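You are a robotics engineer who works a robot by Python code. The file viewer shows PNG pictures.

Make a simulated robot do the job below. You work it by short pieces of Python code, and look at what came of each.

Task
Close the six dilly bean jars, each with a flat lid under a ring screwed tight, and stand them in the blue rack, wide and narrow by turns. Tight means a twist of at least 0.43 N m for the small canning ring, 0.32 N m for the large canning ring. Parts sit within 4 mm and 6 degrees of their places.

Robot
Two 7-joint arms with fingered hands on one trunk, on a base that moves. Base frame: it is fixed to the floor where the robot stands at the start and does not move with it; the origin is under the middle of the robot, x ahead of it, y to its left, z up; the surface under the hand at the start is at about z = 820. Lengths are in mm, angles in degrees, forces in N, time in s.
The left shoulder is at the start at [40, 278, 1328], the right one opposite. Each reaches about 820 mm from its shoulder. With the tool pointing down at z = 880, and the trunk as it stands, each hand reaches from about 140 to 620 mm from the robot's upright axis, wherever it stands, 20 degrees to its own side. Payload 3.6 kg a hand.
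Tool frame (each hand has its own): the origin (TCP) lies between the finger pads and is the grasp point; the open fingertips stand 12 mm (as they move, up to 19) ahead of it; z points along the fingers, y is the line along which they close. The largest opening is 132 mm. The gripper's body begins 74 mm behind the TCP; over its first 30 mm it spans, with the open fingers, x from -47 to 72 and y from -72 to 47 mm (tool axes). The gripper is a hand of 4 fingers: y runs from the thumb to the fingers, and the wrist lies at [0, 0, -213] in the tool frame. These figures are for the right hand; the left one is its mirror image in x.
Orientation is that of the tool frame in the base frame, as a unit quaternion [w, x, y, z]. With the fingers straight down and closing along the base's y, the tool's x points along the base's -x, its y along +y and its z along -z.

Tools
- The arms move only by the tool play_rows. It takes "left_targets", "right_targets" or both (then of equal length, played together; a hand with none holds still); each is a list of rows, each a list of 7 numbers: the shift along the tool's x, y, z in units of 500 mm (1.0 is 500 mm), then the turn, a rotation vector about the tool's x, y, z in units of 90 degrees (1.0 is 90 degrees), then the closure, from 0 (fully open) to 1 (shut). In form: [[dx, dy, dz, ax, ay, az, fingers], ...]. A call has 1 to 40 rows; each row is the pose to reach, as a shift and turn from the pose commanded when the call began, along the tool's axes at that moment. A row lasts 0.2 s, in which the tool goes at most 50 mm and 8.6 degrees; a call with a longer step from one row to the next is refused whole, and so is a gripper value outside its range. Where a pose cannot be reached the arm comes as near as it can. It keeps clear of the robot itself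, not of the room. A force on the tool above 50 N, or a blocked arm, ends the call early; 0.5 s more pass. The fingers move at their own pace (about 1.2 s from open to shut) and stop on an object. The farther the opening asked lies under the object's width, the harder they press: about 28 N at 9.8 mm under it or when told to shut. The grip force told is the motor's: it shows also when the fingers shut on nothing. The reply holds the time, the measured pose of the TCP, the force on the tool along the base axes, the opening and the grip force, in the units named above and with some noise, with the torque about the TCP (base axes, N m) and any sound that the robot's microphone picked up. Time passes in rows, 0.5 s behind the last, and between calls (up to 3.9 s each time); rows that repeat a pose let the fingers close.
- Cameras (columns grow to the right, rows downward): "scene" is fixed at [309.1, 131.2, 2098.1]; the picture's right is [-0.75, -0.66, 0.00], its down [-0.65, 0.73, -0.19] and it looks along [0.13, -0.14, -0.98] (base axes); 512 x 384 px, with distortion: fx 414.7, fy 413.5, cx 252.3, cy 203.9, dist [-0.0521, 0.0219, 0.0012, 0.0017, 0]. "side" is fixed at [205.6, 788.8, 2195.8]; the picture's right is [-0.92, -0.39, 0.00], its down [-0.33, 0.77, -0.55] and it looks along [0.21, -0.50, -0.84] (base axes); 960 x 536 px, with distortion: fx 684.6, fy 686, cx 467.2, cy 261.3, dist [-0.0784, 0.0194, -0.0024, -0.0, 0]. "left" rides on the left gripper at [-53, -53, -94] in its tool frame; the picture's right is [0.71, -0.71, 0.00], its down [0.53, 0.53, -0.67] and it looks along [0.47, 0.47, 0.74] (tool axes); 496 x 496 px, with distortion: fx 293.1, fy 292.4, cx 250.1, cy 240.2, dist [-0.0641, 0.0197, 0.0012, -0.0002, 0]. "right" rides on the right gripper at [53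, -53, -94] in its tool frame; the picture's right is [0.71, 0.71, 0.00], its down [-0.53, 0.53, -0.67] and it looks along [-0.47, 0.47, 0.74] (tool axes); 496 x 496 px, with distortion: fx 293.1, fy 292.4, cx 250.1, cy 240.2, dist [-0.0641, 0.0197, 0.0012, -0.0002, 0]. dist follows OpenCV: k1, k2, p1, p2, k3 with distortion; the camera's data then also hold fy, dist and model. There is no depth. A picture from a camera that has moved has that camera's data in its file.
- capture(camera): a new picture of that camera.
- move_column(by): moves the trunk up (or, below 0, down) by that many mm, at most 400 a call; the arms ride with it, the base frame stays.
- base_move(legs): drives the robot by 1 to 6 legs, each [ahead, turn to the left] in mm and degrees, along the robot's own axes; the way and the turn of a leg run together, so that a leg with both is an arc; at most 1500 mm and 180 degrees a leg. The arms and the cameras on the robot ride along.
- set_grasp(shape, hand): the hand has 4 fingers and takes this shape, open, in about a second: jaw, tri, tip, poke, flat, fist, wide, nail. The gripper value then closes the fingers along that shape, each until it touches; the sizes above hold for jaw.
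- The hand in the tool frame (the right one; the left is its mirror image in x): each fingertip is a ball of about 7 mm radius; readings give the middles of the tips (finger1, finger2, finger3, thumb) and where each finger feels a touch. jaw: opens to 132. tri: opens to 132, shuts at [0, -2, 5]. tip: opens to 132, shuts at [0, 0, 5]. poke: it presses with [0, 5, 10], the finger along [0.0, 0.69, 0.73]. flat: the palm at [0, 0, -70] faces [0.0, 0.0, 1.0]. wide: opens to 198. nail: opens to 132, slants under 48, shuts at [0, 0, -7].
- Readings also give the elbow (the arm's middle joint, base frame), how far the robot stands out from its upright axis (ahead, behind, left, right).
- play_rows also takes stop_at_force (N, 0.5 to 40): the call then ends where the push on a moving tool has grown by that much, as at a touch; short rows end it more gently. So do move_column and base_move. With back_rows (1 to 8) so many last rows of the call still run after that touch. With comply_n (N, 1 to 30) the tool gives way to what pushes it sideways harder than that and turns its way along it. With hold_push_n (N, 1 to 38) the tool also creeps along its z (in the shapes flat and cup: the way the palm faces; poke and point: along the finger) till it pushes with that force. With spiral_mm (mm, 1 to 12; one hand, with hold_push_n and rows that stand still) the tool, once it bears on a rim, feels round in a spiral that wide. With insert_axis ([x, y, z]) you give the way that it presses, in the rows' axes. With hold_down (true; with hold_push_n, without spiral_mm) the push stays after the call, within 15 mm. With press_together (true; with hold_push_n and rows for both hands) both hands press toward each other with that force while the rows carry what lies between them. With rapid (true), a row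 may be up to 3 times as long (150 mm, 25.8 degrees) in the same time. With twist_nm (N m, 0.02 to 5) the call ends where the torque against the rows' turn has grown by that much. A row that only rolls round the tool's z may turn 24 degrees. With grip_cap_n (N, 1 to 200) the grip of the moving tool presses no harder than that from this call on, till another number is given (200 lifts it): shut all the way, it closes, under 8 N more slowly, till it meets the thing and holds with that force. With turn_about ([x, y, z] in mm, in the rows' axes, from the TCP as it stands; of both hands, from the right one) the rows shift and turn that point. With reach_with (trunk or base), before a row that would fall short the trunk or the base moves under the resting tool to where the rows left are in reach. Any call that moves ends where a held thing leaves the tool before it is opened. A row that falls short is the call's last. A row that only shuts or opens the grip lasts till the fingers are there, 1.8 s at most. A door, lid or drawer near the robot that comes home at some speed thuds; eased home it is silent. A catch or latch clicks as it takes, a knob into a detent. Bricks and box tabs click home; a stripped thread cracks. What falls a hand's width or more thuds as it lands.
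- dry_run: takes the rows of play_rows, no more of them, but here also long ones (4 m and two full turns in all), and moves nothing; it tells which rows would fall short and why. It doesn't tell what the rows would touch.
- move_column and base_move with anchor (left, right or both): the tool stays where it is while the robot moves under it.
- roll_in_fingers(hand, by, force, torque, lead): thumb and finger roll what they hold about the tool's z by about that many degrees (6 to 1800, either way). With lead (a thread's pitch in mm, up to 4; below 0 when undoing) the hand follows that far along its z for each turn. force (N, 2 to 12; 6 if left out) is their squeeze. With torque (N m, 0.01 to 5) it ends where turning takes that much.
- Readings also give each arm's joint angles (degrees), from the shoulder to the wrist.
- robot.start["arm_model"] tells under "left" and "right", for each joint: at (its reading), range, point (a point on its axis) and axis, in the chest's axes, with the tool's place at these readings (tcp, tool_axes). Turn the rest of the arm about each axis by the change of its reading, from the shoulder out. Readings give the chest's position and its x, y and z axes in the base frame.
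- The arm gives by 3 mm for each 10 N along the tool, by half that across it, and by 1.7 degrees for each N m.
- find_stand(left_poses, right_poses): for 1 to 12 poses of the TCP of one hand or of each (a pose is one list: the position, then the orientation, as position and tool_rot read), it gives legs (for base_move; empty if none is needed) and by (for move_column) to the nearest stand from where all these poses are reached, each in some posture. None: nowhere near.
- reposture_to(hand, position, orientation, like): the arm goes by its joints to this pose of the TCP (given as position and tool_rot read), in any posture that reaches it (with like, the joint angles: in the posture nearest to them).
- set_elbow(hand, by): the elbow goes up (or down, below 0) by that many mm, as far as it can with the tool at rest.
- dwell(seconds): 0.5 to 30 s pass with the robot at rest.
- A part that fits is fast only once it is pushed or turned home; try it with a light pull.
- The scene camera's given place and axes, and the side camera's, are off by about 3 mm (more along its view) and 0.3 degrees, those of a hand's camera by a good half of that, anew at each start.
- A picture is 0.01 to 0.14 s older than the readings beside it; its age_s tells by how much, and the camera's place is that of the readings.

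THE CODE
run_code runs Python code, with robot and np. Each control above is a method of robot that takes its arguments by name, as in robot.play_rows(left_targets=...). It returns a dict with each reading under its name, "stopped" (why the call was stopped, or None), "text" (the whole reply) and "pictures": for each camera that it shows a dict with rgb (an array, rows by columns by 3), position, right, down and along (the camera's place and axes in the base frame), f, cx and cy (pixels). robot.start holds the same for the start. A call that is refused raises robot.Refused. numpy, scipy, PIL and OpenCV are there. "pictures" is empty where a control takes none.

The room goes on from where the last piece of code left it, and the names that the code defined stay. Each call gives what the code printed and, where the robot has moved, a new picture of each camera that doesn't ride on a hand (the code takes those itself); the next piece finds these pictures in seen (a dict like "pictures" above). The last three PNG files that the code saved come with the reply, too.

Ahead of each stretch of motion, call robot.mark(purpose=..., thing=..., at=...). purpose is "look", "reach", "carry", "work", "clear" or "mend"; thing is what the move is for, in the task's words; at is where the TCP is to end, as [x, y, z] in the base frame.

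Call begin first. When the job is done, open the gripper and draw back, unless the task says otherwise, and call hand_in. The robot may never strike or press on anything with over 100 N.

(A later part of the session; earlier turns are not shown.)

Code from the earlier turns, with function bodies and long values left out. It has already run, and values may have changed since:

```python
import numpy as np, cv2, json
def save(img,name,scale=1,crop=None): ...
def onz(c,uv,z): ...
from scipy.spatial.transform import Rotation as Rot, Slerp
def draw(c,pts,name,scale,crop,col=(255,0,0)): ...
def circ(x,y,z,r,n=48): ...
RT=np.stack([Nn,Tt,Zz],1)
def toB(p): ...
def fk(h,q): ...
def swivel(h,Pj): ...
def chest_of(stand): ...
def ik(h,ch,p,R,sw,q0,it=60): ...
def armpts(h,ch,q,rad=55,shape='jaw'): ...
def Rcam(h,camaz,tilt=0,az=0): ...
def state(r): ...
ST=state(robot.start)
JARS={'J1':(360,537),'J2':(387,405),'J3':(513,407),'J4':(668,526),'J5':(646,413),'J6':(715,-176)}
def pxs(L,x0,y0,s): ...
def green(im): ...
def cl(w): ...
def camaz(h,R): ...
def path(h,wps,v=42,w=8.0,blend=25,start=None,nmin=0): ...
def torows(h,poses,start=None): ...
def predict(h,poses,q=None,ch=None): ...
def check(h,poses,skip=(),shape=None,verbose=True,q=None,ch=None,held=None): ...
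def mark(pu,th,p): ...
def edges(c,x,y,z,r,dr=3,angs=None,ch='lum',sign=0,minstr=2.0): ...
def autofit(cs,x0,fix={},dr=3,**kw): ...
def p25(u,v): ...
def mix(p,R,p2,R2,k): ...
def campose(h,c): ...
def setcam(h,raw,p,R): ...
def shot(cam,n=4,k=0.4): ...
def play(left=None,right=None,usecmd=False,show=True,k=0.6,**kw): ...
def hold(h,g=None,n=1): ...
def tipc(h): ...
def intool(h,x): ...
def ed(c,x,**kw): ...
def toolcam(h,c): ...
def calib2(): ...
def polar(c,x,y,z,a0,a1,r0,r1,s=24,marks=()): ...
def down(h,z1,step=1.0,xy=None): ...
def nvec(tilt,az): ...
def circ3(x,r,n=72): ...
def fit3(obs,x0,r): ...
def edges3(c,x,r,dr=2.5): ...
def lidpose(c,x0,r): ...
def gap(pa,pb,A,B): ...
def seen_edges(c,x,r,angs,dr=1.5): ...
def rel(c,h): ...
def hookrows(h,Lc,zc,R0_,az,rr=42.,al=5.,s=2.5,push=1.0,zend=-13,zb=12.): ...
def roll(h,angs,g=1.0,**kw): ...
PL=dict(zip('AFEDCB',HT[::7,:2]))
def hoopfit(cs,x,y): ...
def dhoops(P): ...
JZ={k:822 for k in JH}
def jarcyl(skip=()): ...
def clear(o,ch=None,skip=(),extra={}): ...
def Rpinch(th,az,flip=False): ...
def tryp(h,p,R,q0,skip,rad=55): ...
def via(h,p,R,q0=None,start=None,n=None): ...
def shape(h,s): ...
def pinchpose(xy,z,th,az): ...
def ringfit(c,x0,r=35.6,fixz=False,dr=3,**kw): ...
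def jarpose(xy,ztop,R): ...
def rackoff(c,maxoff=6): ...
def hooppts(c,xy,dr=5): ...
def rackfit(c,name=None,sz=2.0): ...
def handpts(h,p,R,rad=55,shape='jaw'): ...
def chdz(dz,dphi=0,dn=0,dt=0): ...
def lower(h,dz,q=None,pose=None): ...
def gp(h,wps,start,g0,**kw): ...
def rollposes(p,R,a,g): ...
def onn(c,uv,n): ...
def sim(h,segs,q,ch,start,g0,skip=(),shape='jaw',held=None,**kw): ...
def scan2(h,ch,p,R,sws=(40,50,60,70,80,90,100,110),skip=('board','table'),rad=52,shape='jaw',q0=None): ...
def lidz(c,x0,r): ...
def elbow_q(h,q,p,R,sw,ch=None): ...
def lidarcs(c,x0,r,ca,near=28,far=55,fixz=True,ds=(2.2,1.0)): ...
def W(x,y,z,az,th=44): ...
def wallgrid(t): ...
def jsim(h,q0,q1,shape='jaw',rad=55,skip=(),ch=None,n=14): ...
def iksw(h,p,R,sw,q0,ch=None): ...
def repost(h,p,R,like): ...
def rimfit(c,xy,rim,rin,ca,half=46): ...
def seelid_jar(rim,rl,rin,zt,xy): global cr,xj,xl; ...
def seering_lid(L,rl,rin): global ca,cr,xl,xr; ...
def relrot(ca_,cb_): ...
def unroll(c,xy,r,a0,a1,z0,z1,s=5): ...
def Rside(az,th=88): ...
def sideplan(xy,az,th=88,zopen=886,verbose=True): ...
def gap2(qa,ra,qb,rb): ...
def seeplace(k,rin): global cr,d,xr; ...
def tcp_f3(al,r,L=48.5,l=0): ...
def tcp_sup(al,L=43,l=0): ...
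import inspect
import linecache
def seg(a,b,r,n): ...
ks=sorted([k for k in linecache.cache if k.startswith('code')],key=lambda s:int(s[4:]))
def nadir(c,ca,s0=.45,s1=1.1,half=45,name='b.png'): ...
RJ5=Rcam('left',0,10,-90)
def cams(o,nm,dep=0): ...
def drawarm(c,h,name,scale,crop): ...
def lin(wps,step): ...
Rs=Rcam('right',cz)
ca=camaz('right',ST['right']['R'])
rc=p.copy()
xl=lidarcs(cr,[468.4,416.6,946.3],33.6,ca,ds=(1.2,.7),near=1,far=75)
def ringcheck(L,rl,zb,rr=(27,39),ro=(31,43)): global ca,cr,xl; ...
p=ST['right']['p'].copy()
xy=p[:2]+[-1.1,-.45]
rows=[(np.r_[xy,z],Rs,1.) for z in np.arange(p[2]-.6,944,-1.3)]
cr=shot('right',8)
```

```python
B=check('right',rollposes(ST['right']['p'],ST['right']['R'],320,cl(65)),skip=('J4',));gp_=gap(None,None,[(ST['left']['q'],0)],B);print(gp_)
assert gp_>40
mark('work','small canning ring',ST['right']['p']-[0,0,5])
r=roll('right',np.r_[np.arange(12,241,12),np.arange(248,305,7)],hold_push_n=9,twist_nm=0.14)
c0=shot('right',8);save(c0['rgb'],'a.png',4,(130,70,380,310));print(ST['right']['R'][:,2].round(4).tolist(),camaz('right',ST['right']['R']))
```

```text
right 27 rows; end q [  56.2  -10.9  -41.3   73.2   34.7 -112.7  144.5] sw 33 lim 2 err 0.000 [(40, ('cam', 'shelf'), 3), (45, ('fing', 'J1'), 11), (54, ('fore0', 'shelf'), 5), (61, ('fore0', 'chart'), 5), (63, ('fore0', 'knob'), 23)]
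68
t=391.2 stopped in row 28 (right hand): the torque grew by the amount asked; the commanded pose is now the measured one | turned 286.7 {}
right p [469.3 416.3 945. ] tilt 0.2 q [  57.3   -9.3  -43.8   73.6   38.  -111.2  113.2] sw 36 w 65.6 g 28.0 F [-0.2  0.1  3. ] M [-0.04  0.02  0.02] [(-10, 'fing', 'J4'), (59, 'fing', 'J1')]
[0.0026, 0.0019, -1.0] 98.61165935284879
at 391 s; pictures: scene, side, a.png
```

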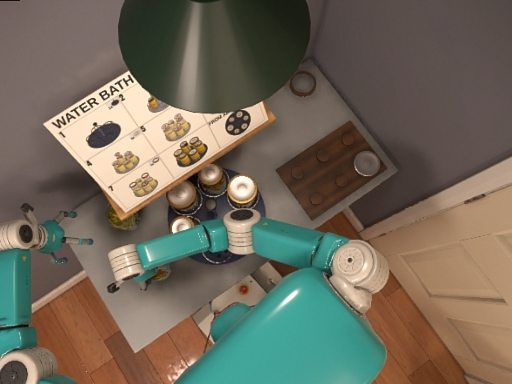

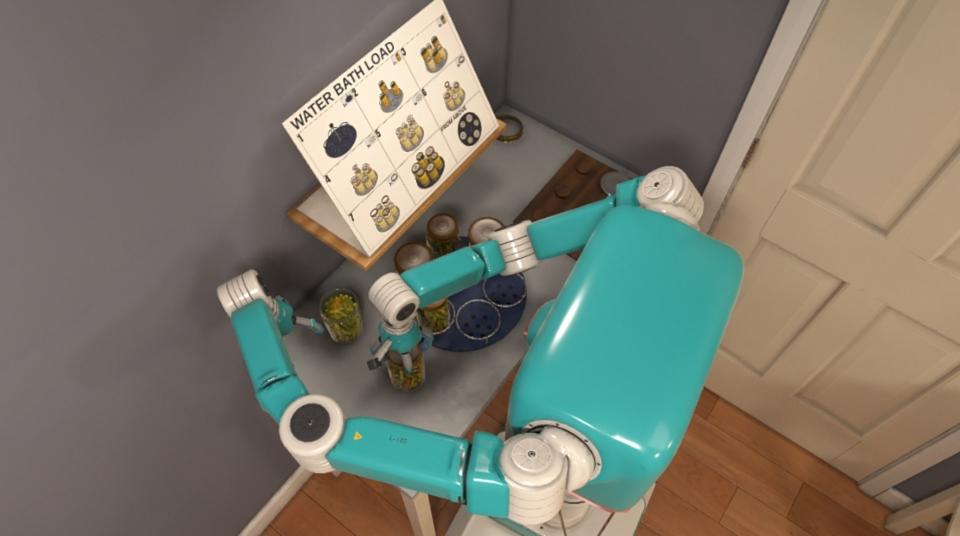

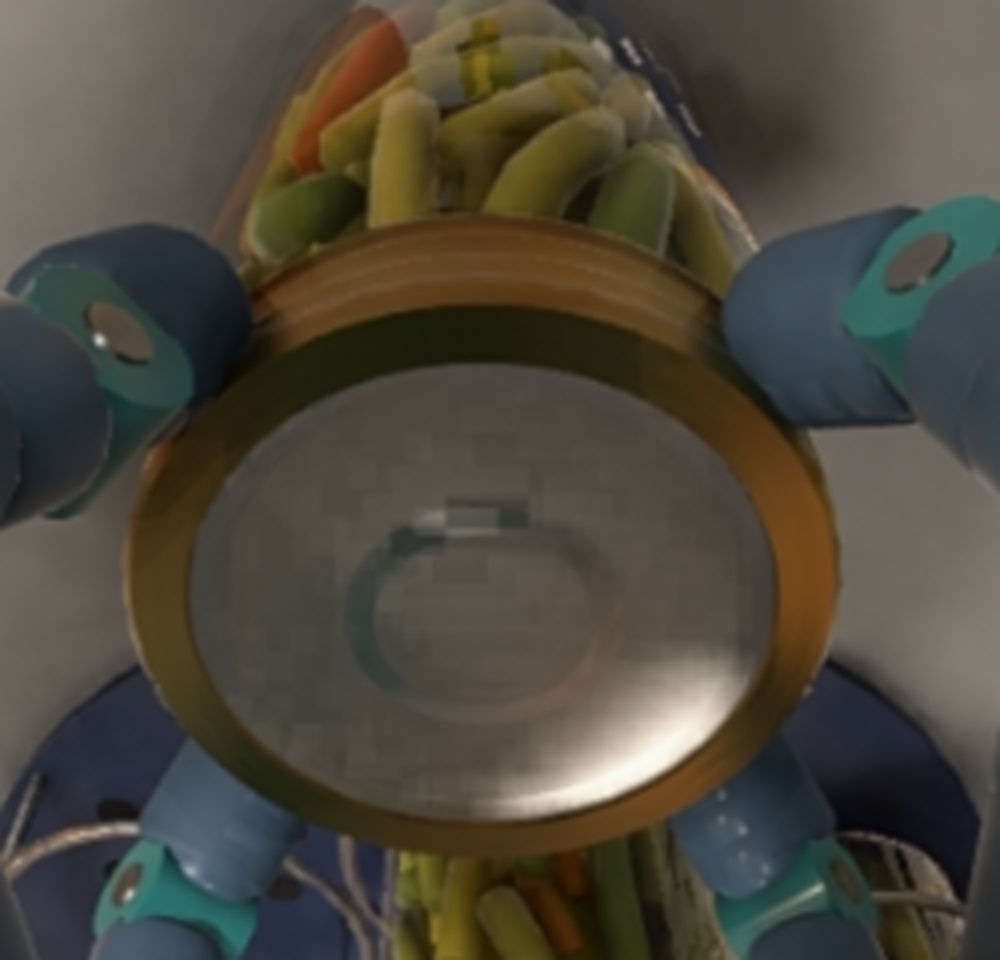

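```python
s=ST['right'];ca=camaz('right',s['R']);p=s['p']+[.3,.2,0]
P_=[(p,Rcam('right',ca-a),1.) for a in np.r_[0,0,0,0,np.arange(1.5,10.6,1.5)]]
r=play(right=P_,hold_push_n=37)
c1=shot('right',8);relrot(c0,c1);print(ST['right']['M'].round(3).tolist(),ca-camaz('right',ST['right']['R']))
```

```text
t=393.7   {'right_touch': [[35.1, 0.2, 3.7], [0.0, 34.5, 3.9], [-34.7, -0.4, 4.1], [0.3, -36.1, 3.9]], "right joints allow a turn about the tool's z of": [0.0, -310.0]}
   off [-0.9  0.4 -2.1] right p [468.8 416.4 943.4] tilt 0.4 q [  57.6   -9.1  -44.8   73.1   38.6 -110.   122.3] sw 37 w 65.5 g 27.7 F [-0.4 -3.9 36.1] M [-0.12  0.08  0.65] [(-10, 'fing', 'J4'), (53, 'fing', 'J1')]
jar lags the hand by 4.9 deg (match 0.95, dz -0.2)
[-0.124, 0.082, 0.65] 9.187405640047885
at 394 s; pictures: scene, side, a.png
```

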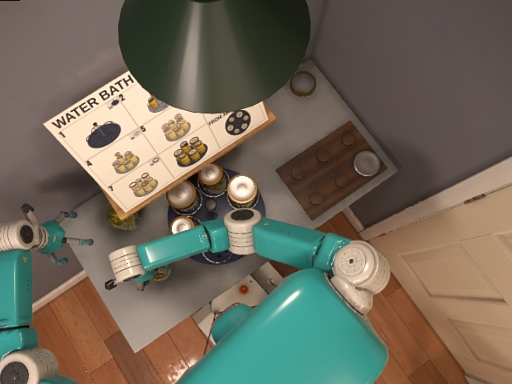

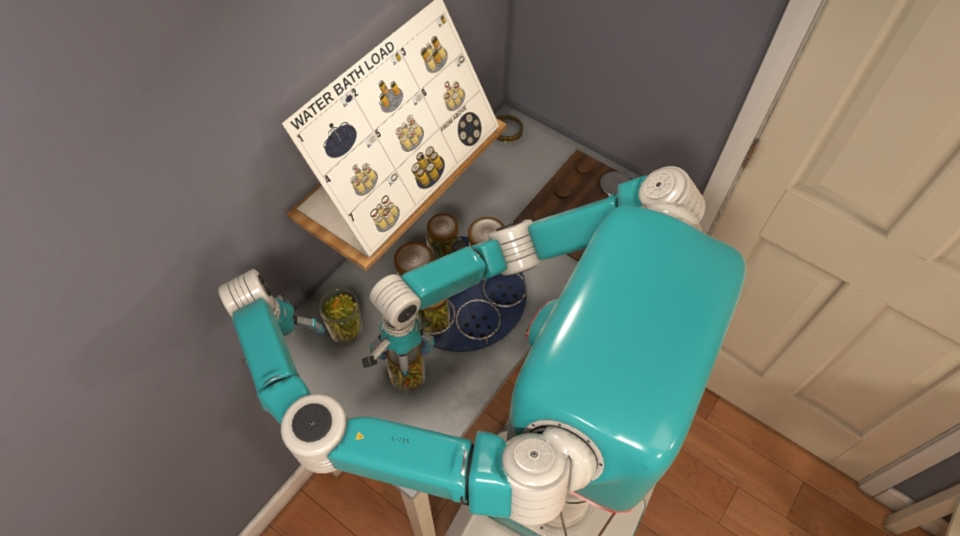

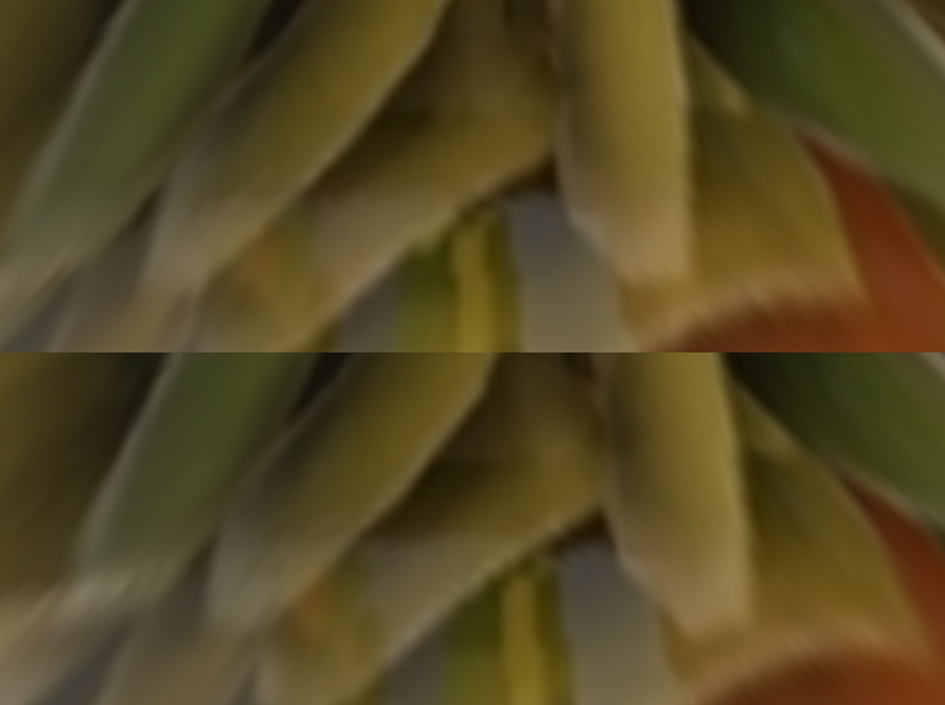

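```python
r=roll('right',[-1,-1.5,-1.5,-1.5,-1.5],hold_push_n=1)
s=ST['right'];p=s['p'];ca=camaz('right',s['R']);RD=Rcam('right',150)
tD=np.r_[PL['D'],996]
T4=path('right',[(p+[0,0,25],Rcam('right',ca+3),None),([440,385,998],Rcam('right',ca+14),None),([402,300,999],Rcam('right',115),None),([402,190,999],Rcam('right',138),None),(tD,RD,None)],v=26,blend=10)
B=check('right',[(a,b,cl(65)) for a,b,c in T4],skip=('J4','table'),held=(40,-123,0));print(np.array([np.r_[t[0],swivel('right',fk('right',x)[2]),x[5]] for (x,_),t in zip(B,T4)]).round()[::2])
pj=np.array([646,416,932.]);hj=pj-52*RJ5[:,2]
L1=hold('left',n=6)+path('left',[([648,470,998],RJ5,None),(hj,RJ5,cl(108))],v=20,blend=10);A=check('left',L1);print(gap(None,None,A,B))
```

```text
t=394.9 None | turned -0.5 {'left_mean force': [0.18, 0.08, 0.06], 'right_mean force': [-1.04, 1.87, 3.23]}
right p [469.4 415.6 944.2] tilt 0.4 q [  57.6   -9.   -44.5   73.6   38.7 -110.7  122.4] sw 37 w 65.6 g 28.2 F [-1.2  2.7  2.2] M [0.01 0.01 0.04] [(-9, 'fing', 'J4'), (54, 'fing', 'J1')]
right 15 rows; end q [  49.5   48.9  -48.2  135.4   75.9 -107.6   79.9] sw 69 lim 1 err 0.000 [(9, ('held', 'hoops'), 13), (18, ('held', 'J6'), 14), (22, ('held', 'J1'), 5), (25, ('fing', 'knob'), 12), (35, ('fing', 'J1'), 5)]
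[[ 469.  415.  956.   37. -112.]
 [ 448.  394.  990.   54. -111.]
 [ 425.  351.  998.   56. -113.]
 [ 405.  305.  999.   58. -114.]
 [ 402.  256.  999.   61. -114.]
 [ 402.  206.  999.   63. -112.]
 [ 411.  156.  997.   67. -110.]
 [ 418.  128.  996.   69. -108.]]
left 14 rows; end q [ 82.5  21.8 -73.8  51.2 -85.6  79.   -9.7] sw 89 lim 33 err 0.000 [(23, ('body', 'shelf'), 13), (31, ('fing', 'J5'), 13), (33, ('cam', 'wallB'), 0), (36, ('body', 'chart'), 13), (46, ('cam', 'shelf'), 13)]
93
at 395 s; pictures: scene, side
```

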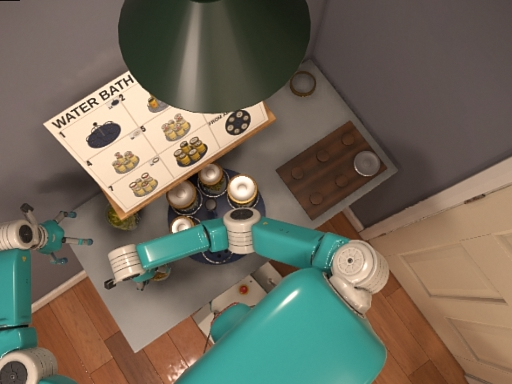

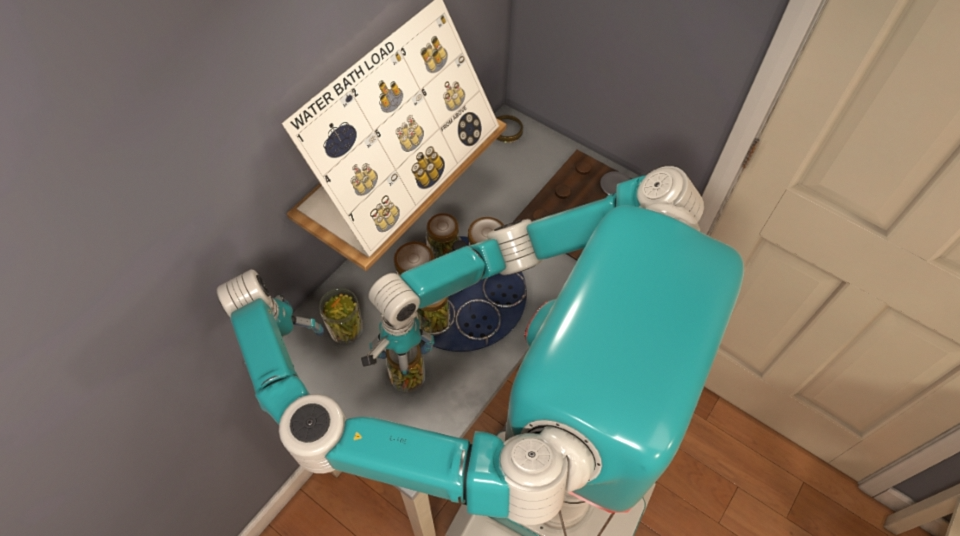

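```python
mark('carry','dilly bean jar',np.r_[PL['D'],952])
play(right=T4,left=L1)
seeplace('D',28.8)
cL=shot('left',8);save(cL['rgb'],'b.png',2)
```

```text
t=398.6   {'right_touch': [[36.3, -0.5, 3.9], [-0.4, 35.3, 4.6], [-35.3, 0.3, 4.2], [-0.8, -35.5, 3.8]], "left joints allow a turn about the tool's z of": [160.0, -180.0], "right joints allow a turn about the tool's z of": [90.0, -250.0]}
   off [0.1 0.1 0.7] left p [646.1 425.1 983.6] tilt 10.1 q [ 82.2  22.4 -73.7  52.1 -85.7  78.8  -9.4] sw 89 w 107.1 g 0.1 F [-1.1  0.1  0.5] M [-0.02 -0.01  0.04] [(23, 'body', 'shelf'), (33, 'fing', 'J5')]
   off [-0.3  0.2  2.2] right p [417.6 128.6 997.3] tilt 0.2 q [ 63.2  56.4 -64.1 136.1  80.7 -93.3  83.9] sw 84 w 65.5 g 28.5 F [ 0.3 -0.7 -6.7] M [0.02 0.01 0.  ] [(33, 'fing', 'knob'), (48, 'fing', 'post')]
ring [ 417.   128.6 1001.6   28.8] [60] 0.2 [ 0.  -0.2 -3.7]
rack seen off by [ 1.7  0.1 -0.4] holes 4 hoops {'E': 29, 'D': 19} med 0.25
ring off place [-2.4  0. ] tcp off [-2.2  0. ] [-0.002, -0.005, -1.0]
at 399 s; pictures: scene, side, a.png, b.png
```

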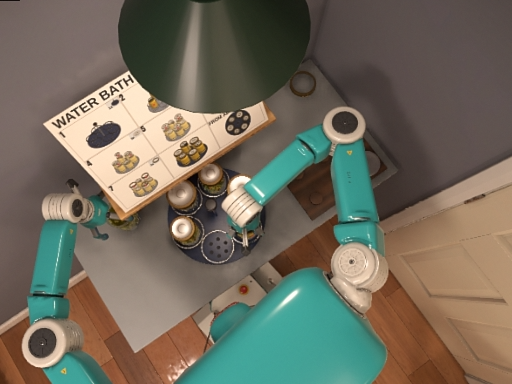

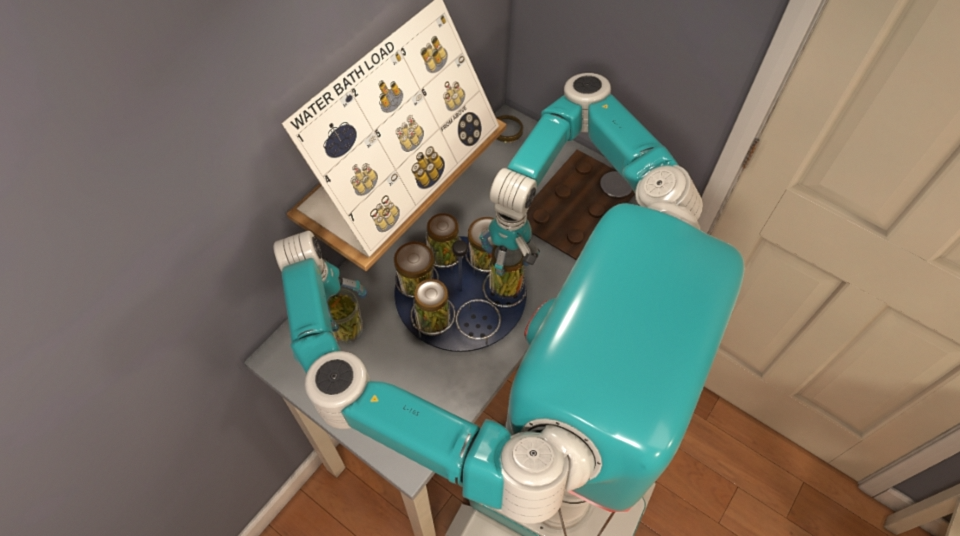

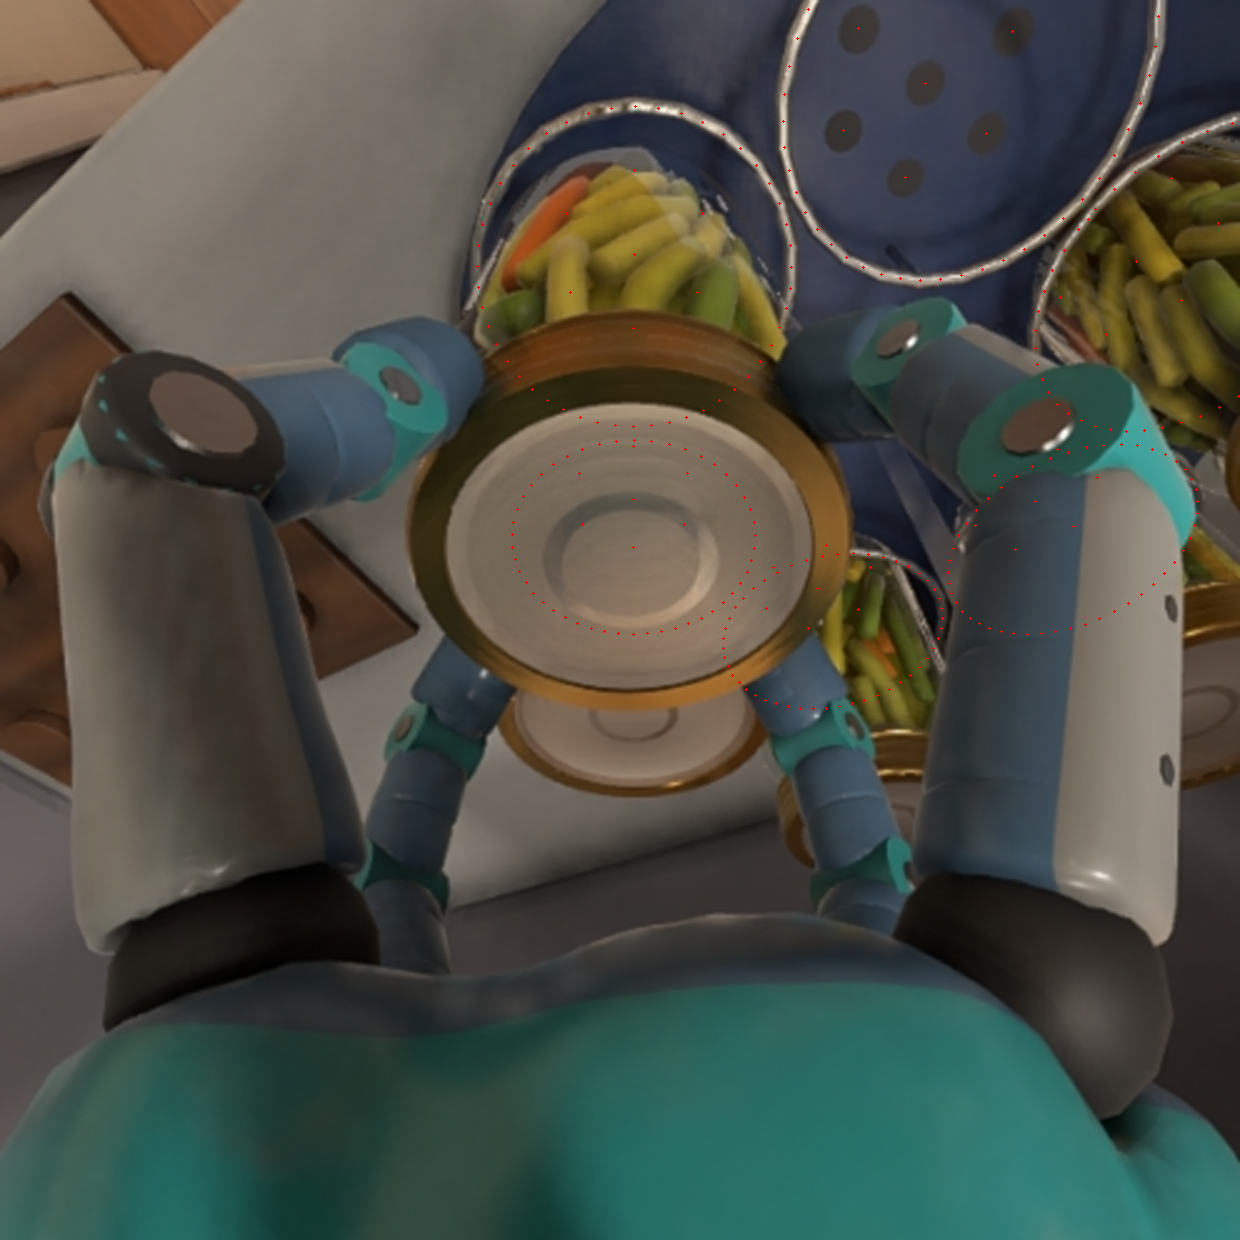

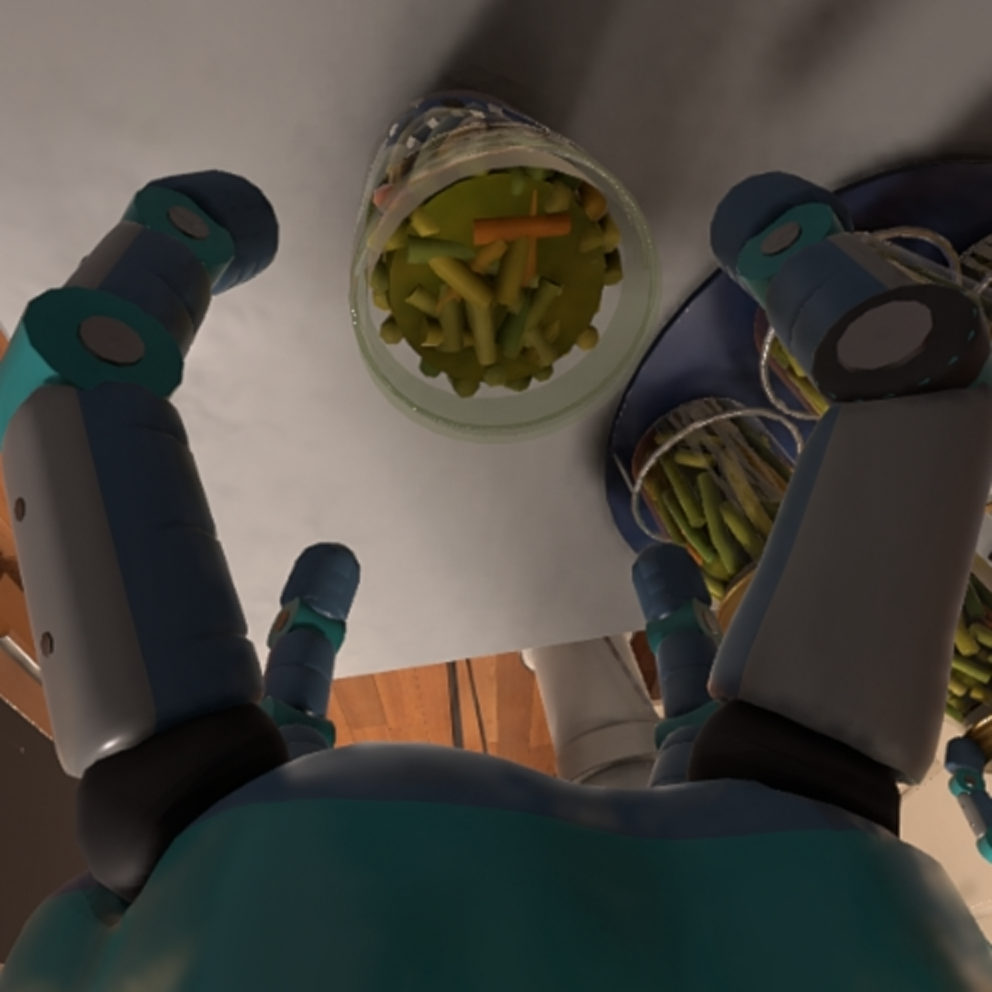

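```python
Wp=onz(cL,np.array([[510,150],[500,441],[662,280],[352,310]])/2.-.25,937);g5=np.array([(Wp[0,0]+Wp[1,0])/2,(Wp[2,1]+Wp[3,1])/2]);print(Wp,g5)
x5=rimfit(cL,g5,937,37.3,0,half=45)
draw(cL,np.vstack([circ(*x5),circ(x5[0],x5[1],937,41)]),'b.png',5,(160,40,350,235))
s=ST['right'];xy=s['p'][:2]+[2.2,0]
rows=[(np.r_[xy,z],RD,1.) for z in np.r_[np.arange(s['p'][2]-4,959,-5),np.arange(957,945,-1.3)]]
play(right=rows,stop_at_force=6)
seeplace('D',28.8)
```

```text
[[689.9 414.8 937. ]
 [609.6 416.9 937. ]
 [657.5 373.7 937. ]
 [655.6 453.9 937. ]] [649.8 413.8]
rim [649.3 413.7 937.   37.3] 31 med 0.10
t=402.1 STOP: stopped in row 15 (right hand): the force on the tool changed by as much as was asked; the commanded pose now lies on the row's line, as far along as the tool got {'right_touch': [[34.7, 0.5, 4.0], [0.4, 35.2, 4.9], [-36.6, -0.2, 4.1], [-0.1, -36.2, 4.0]], "right joints allow a turn about the tool's z of": [100.0, -260.0], 'stopped in row 15 (right hand)': "the force on the tool changed by as much as was asked; the commanded pose now lies on the row's line, as far along as the tool got"}
   off [-0.2  0.5  6.2] right p [419.3 129.2 951.5] tilt 0.0 q [ 58.1  55.  -68.3 133.4  72.2 -90.   81.6] sw 84 w 65.5 g 28.4 F [-1.   0.2 -3.2] M [0.05 0.02 0.  ] [(27, 'fing', 'J6'), (27, 'fing', 'knob')]
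ring [419.  128.8 955.3  28.8] [60] 0.0 [ 0.  -0.1 -3.7]
rack seen off by [-0.1  0.1 -0.6] holes 4 hoops {'E': 15, 'D': 16} med 0.27
ring off place [1.4 0.3] tcp off [1.5 0.3] [-0.0, 0.001, -1.0]
at 402 s; pictures: scene, side, b.png, a.png
```

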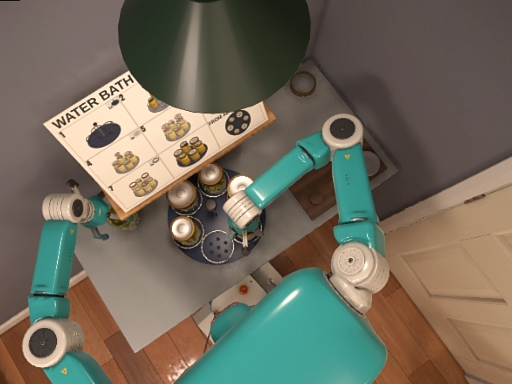

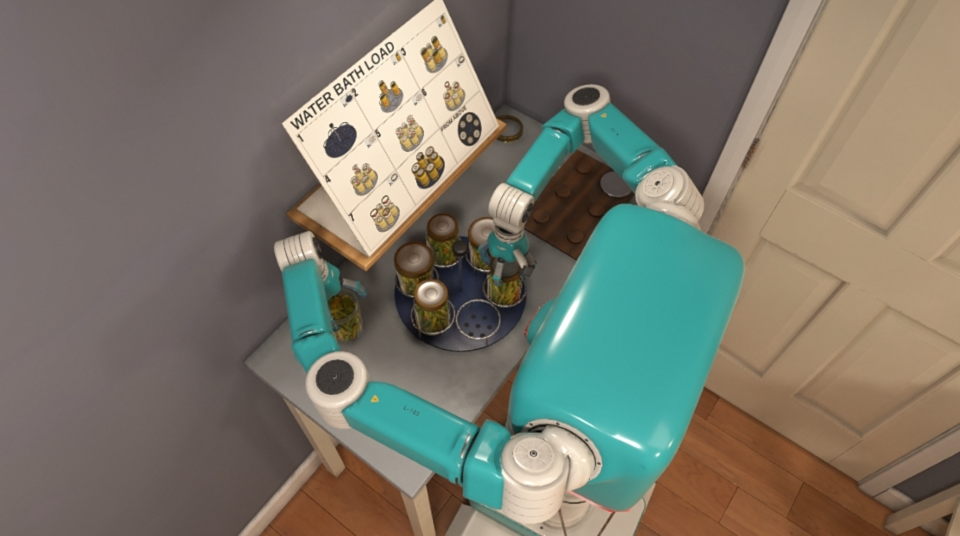

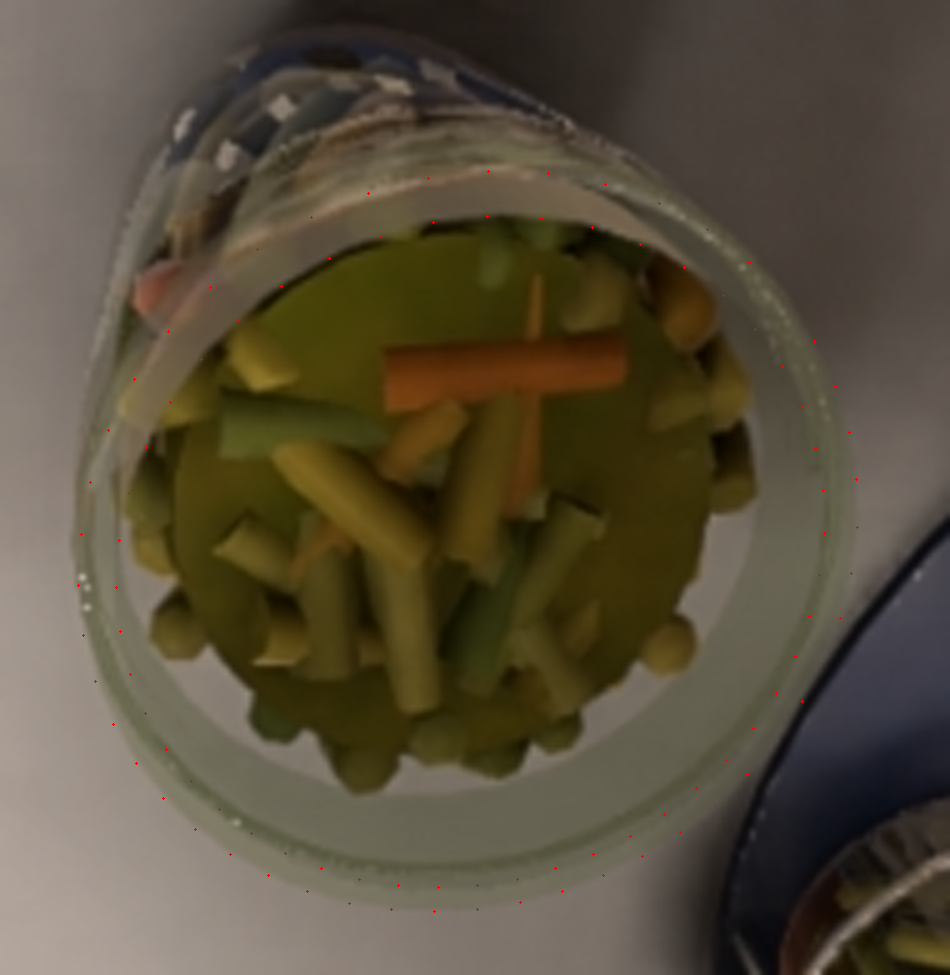

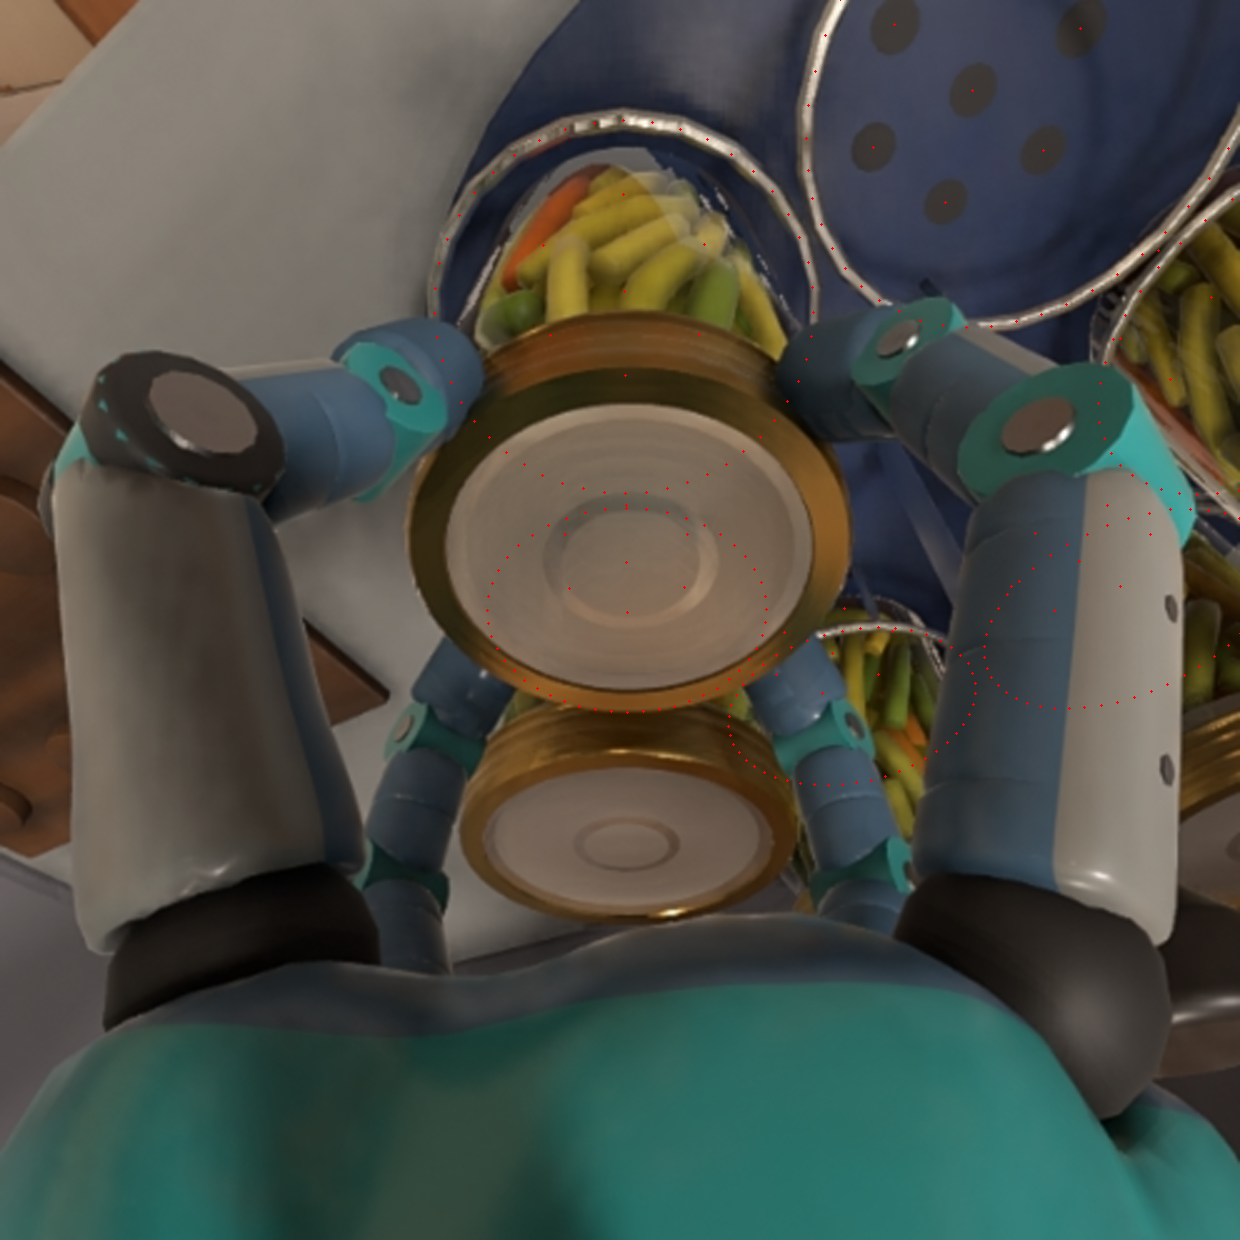

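```python
JARS['J4']=tuple(PL['D']);JZ['J4']=830;JARS['J5']=(649.3,413.7)
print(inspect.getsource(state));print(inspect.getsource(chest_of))
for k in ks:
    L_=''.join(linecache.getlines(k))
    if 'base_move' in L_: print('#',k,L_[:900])
pc=np.array([712.5,-303,835.3])
for dphi,dn in((0,28),(6,28),(10,20),(12,28),(16,10),(16,25),(22,0),(22,20)):
    for dz in(-60,-120):
        ch=chdz(dz,dphi,dn,dn*.25);q,ok=ik('right',ch,pc,Rcam('right',135),70,np.array([20,60,-20,50,60,-80,0.]))
        print(dphi,dn,dz,ok,q.round(),[(round(a),b,d) for a,b,d in clear(armpts('right',ch,q,58),ch,skip=('table','rcorner'),extra=jarcyl())[:3]])
```

```text
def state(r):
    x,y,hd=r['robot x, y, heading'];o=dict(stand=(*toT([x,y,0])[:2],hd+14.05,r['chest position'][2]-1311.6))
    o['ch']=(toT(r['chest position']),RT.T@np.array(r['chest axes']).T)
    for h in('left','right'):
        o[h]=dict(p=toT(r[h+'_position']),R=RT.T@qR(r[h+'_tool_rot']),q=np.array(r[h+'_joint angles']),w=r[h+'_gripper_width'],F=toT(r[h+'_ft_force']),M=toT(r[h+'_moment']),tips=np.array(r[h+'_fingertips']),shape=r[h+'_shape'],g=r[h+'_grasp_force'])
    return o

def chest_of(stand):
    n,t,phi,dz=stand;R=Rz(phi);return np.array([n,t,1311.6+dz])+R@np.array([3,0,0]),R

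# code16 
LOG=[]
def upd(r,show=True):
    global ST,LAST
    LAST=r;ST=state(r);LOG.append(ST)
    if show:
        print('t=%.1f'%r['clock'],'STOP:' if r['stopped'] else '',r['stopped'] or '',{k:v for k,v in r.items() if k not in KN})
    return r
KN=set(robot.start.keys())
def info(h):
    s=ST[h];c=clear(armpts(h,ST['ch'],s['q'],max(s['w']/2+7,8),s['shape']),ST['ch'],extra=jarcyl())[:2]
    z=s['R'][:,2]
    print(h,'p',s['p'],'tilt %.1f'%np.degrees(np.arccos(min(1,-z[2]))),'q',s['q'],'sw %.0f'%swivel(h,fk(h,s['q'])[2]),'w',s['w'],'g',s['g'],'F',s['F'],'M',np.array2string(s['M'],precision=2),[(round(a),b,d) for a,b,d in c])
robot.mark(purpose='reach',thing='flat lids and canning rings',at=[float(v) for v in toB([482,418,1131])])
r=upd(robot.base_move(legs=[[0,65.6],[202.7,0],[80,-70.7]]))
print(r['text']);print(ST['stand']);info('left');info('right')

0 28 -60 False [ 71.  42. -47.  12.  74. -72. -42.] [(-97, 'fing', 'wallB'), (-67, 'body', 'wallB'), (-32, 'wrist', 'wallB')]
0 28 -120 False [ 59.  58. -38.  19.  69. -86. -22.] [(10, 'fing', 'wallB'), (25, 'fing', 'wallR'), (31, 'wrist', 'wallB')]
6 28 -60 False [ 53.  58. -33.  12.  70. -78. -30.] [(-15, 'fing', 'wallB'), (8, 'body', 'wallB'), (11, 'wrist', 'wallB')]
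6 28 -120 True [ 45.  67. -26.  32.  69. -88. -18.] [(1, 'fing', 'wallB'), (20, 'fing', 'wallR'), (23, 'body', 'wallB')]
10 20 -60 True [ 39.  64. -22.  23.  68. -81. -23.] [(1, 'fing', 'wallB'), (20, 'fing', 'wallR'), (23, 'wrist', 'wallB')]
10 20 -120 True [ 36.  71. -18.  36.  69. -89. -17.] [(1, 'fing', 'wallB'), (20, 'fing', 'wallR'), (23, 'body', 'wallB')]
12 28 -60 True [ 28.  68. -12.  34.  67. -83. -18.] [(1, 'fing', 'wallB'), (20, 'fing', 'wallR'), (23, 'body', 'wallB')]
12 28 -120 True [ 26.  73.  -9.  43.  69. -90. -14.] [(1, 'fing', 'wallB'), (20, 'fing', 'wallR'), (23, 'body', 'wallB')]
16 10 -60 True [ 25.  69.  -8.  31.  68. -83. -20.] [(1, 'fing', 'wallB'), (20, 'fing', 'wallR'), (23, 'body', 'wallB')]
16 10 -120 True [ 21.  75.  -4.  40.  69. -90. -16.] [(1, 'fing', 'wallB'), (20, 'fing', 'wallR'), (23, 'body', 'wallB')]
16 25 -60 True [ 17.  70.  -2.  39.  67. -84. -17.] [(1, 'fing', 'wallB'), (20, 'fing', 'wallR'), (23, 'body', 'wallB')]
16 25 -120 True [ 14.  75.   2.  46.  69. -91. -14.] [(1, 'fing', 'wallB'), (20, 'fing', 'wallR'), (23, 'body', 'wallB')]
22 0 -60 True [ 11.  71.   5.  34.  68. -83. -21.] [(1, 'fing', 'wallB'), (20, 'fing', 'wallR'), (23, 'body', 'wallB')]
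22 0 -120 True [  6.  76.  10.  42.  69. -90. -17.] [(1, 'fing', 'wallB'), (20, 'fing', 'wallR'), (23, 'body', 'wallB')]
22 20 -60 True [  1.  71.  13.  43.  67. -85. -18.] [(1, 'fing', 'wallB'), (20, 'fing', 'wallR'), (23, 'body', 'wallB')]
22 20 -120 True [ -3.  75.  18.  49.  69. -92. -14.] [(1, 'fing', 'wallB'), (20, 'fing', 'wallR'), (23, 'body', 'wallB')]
at 402 s; pictures: none, as the robot has not moved
```

```python
def q4(R): qq=Rot.from_matrix(RT@R).as_quat();return [float(qq[3]),*map(float,qq[:3])]
print(robot.find_stand(right_poses=[[*map(float,toB(pc)),*q4(Rcam('right',180))]]))
T={'corner':(712.5,-303,835.3),'cornerh':(705,-295,880),'mid':(475,-40,980),'mid2':(455,80,982),'pass':(418,180,985),'W2h':(430,425,975),'W2':(430,425,939),'Eh':(*PL['E'],990),'E':(*PL['E'],944)}
for dphi,dn,dz in((12,28,0),(12,28,-70),(16,28,-40),(24,28,0)):
    print(dphi,dn,dz)
    for k,p_ in T.items():
        ch=chdz(dz,dphi,dn,dn*.25);q,ok=ik('right',ch,np.array(p_,float),Rcam('right',180),80,np.array([20,60,-20,70,60,-80,0.]))
        print(' ',k,'q4 %.0f'%q[3],scan2('right',ch,np.array(p_,float),Rcam('right',180),sws=(40,50,60,70,80,90,100,120),skip=('board','J5','table'),q0=q))
```

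```text
{'stopped': None, 'text': 'legs: [[0.0, -63.4], [167.7, 0.0], [0.0, 63.4]]\nby: -100.0', 'legs': [[0.0, -63.4], [167.7, 0.0], [0.0, 63.4]], 'by': -100.0, 'pictures': {}}
12 28 0
  corner q4 12 40:x 50:x 60:x 70:x 80:x 90:x 100:x 120:x
  cornerh q4 40 40:30(wri-wallB) 50:31(wri-wallB) 60:32(wri-wallB) 70:33(wri-wallB) 80:33(wri-wallB) 90:34(wri-wallB) 100:34(wri-wallB) 120:33(wri-wallB)
  mid q4 140 40:67(wri-shelf)L6=-17 50:67(wri-shelf)L6=-9 60:67(wri-shelf)L6=0 70:66(wri-shelf)L4=3 80:60(elb-wallR)L4=3 90:61(upp-wallR)L4=3 100:60(elb-wallR)L4=4 120:66(wri-shelf)L1=-72
  mid2 q4 148 40:85(wri-shelf)L6=-19 50:86(wri-shelf)L6=-10 60:83(for-shelf)L4=-3 70:76(for-shelf)L4=-3 80:76(for-shelf)L4=-3 90:84(for-shelf)L4=-4 100:86(wri-shelf)L4=-5 120:86(wri-shelf)L4=-4
  pass q4 147 40:44(elb-J6)L6=-19 50:53(elb-shelf)L6=-10 60:13(elb-shelf)L4=-2 70:7(upp-shelf)L4=-2 80:7(upp-shelf)L4=-2 90:20(elb-chart)L4=-3 100:33(elb-chart)L4=-3 120:74(elb-chart)L4=-3
  W2h q4 100 40:5(upp-knob)L6=-5 50:5(elb-knob)L6=0 60:-1(elb-shelf) 70:-1(upp-shelf) 80:-1(elb-shelf) 90:14(elb-chart) 100:29(elb-chart) 120:78(elb-chart)
  W2 q4 98 40:1(upp-knob)L6=-1 50:4(elb-knob)L6=4 60:3(elb-shelf) 70:2(upp-shelf) 80:3(upp-shelf) 90:8(elb-chart) 100:22(elb-chart) 120:66(elb-chart)
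  Eh q4 140 40:10(elb-J6)L6=-18 50:33(elb-shelf)L6=-9 60:-10(elb-shelf)L6=0 70:-15(upp-shelf)L4=4 80:-15(elb-shelf)L4=3 90:-0(elb-chart)L4=3 100:18(elb-chart)L4=3 120:69(elb-chart)L4=3
  E q4 137 40:31(for-J6)L6=-12 50:39(elb-J6)L6=-4 60:18(elb-shelf)L6=3 70:-9(elb-shelf) 80:-15(upp-shelf) 90:-7(elb-chart) 100:6(elb-chart) 120:45(elb-chart)
12 28 -70
  corner q4 37 40:22(wri-wallB) 50:23(wri-wallB) 60:24(wri-wallB) 70:24(wri-wallB) 80:25(wri-wallB) 90:25(wri-wallB) 100:25(wri-wallB) 120:24(wri-wallB)
  cornerh q4 49 40:32(wri-wallB) 50:33(wri-wallB) 60:34(wri-wallB) 70:34(wri-wallB) 80:35(wri-wallB) 90:35(wri-wallB) 100:35(wri-wallB) 120:34(wri-wallB)
  mid q4 141 40:66(wri-shelf)L6=-24 50:66(wri-shelf)L6=-14 60:66(wri-shelf)L6=-4 70:63(elb-wallR)L4=2 80:59(elb-wallR)L4=2 90:60(upp-wallR)L4=3 100:60(elb-wallR)L4=4 120:66(wri-shelf)L1=-79
  mid2 q4 149 40:70(for-shelf)L6=-25 50:59(for-shelf)L6=-15 60:51(for-shelf)L6=-5 70:53(for-shelf)L4=-5 80:61(for-shelf)L4=-5 90:77(for-shelf)L4=-6 100:86(wri-shelf)L4=-6 120:86(wri-shelf)L4=-6
  pass q4 148 40:-17(elb-J6)L6=-25 50:20(elb-J6)L6=-15 60:0(elb-shelf)L6=-5 70:-17(upp-shelf)L4=-4 80:-20(upp-shelf)L4=-4 90:-1(elb-chart)L4=-4 100:25(elb-chart)L4=-5 120:89(elb-chart)L4=-4
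  W2h q4 101 40:-29(upp-knob)L6=-13 50:-13(elb-knob)L6=-6 60:-7(elb-shelf)L6=0 70:-12(upp-shelf) 80:-14(upp-shelf) 90:-7(elb-chart) 100:12(elb-chart) 120:67(elb-chart)
  W2 q4 101 40:-29(upp-knob)L6=-9 50:-32(upp-knob)L6=-3 60:-9(elb-knob)L6=4 70:-15(elb-shelf) 80:-19(upp-shelf) 90:-17(elb-shelf) 100:2(elb-chart) 120:54(elb-chart)
  Eh q4 141 40:-31(elb-J6)L6=-24 50:0(elb-J6)L6=-15 60:-7(elb-shelf)L6=-5 70:-33(upp-shelf)L4=2 80:-29(upp-shelf)L4=2 90:-19(elb-chart)L4=2 100:8(elb-chart)L4=2 120:77(elb-chart)L4=2
  E q4 141 40:-32(upp-J6)L6=-21 50:-14(elb-J6)L6=-12 60:24(elb-shelf)L6=-2 70:-17(elb-shelf)L4=3 80:-35(upp-shelf)L4=2 90:-21(elb-shelf)L4=2 100:-10(elb-chart)L4=2 120:48(elb-chart)L4=2
16 28 -40
  corner q4 37 40:22(wri-wallB) 50:23(wri-wallB) 60:23(wri-wallB) 70:24(wri-wallB) 80:24(wri-wallB) 90:25(wri-wallB) 100:25(wri-wallB) 120:24(wri-wallB)
  cornerh q4 50 40:31(wri-wallB) 50:32(wri-wallB) 60:33(wri-wallB) 70:34(wri-wallB) 80:35(wri-wallB) 90:35(wri-wallB) 100:35(wri-wallB) 120:34(wri-wallB)
  mid q4 144 40:67(wri-shelf)L6=-22 50:67(wri-shelf)L6=-12 60:66(wri-shelf)L6=-3 70:66(wri-shelf)L4=0 80:62(elb-wallR)L4=0 90:63(upp-wallR)L4=0 100:63(elb-wallR)L4=1 120:66(wri-shelf)L1=-55
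  mid2 q4 152 40:78(for-shelf)L6=-23 50:69(for-shelf)L6=-14 60:60(for-shelf)L4=-8 70:58(for-shelf)L4=-8 80:63(for-shelf)L4=-8 90:77(for-shelf)L4=-8 100:86(wri-shelf)L4=-9 120:86(wri-shelf)L4=-9
  pass q4 152 40:-11(elb-J6)L6=-24 50:27(elb-J6)L6=-14 60:-5(elb-shelf)L4=-7 70:-24(upp-shelf)L4=-7 80:-22(upp-shelf)L4=-8 90:-10(elb-chart)L4=-8 100:13(elb-chart)L4=-8 120:68(elb-chart)L4=-8
  W2h q4 105 40:-29(upp-knob)L6=-11 50:-19(elb-knob)L6=-4 60:-19(elb-shelf)L6=2 70:-26(upp-shelf) 80:-16(elb-shelf) 90:-14(elb-chart) 100:4(elb-chart) 120:59(elb-chart)
  W2 q4 104 40:-37(upp-knob)L6=-7 50:-21(upp-knob)L6=-1 60:-2(elb-shelf) 70:-22(upp-shelf) 80:-28(upp-shelf) 90:-15(elb-chart) 100:-5(elb-chart) 120:47(elb-chart)
  Eh q4 145 40:-25(elb-J6)L6=-23 50:9(elb-J6)L6=-13 60:-12(elb-shelf)L6=-4 70:-43(upp-shelf)L4=0 80:-32(upp-chart)L4=-1 90:-27(elb-chart)L4=-1 100:-3(elb-chart)L4=-1 120:60(elb-chart)L4=-1
  E q4 144 40:-16(upp-J6)L6=-18 50:-3(elb-J6)L6=-9 60:16(elb-shelf)L6=0 70:-21(upp-shelf)L4=0 80:-46(upp-shelf)L4=0 90:-25(upp-chart)L4=0 100:-19(elb-chart)L4=0 120:31(elb-chart)L4=0
24 28 0
  corner q4 35 40:21(wri-wallB) 50:22(wri-wallB) 60:22(wri-wallB) 70:23(wri-wallB) 80:23(wri-wallB) 90:23(wri-wallB) 100:23(wri-wallB) 120:23(wri-wallB)
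  cornerh q4 51 40:30(wri-wallB) 50:31(wri-wallB) 60:32(wri-wallB) 70:33(wri-wallB) 80:34(wri-wallB) 90:34(wri-wallB) 100:34(wri-wallB) 120:33(wri-wallB)
  mid q4 147 40:68(wri-shelf)L6=-18 50:67(wri-shelf)L6=-9 60:67(wri-shelf)L4=-3 70:67(wri-shelf)L4=-3 80:67(wri-shelf)L4=-2 90:67(wri-shelf)L4=-2 100:66(wri-shelf)L1=-2 120:66(wri-shelf)L1=-32
  mid2 q4 157 40:85(wri-shelf)L1=-132 50:85(wri-shelf)L1=-134 60:85(wri-shelf)L1=-135 70:86(wri-shelf)L1=-137 80:86(wri-shelf)L1=-137 90:86(wri-shelf)L1=-137 100:86(wri-shelf)L1=-135 120:85(wri-shelf)L4=-9
  pass q4 158 40:15(elb-J6)L6=-21 50:34(elb-shelf)L4=-12 60:-10(elb-shelf)L4=-13 70:-34(upp-shelf)L4=-13 80:-28(upp-chart)L4=-13 90:-22(elb-chart)L4=-14 100:-12(elb-chart)L4=-14 120:28(elb-chart)L4=-14
  W2h q4 112 40:-21(upp-knob)L6=-9 50:-5(elb-knob)L6=-2 60:-34(upp-shelf)L6=5 70:-42(upp-shelf) 80:-33(upp-chart) 90:-31(elb-chart) 100:-13(elb-chart) 120:42(elb-chart)
  W2 q4 110 40:-36(upp-knob)L6=-5 50:-11(elb-knob)L6=1 60:-21(upp-shelf) 70:-47(upp-shelf) 80:-38(upp-chart) 90:-33(elb-chart) 100:-21(elb-chart) 120:29(elb-chart)
  Eh q4 151 40:-13(elb-J6)L6=-20 50:13(elb-shelf)L6=-11 60:-22(upp-shelf)L4=-6 70:-57(upp-shelf)L4=-7 80:-46(upp-chart)L4=-7 90:-43(elb-chart)L4=-7 100:-25(elb-chart)L4=-7 120:27(elb-chart)L4=-7
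  E q4 148 40:10(upp-J6)L6=-13 50:18(elb-J6)L6=-6 60:4(elb-shelf)L4=-3 70:-44(upp-shelf)L4=-3 80:-50(upp-chart)L4=-4 90:-42(upp-chart)L4=-4 100:-38(elb-chart)L4=-4 120:-0(elb-chart)L4=-4
at 402 s; pictures: scene, side
```

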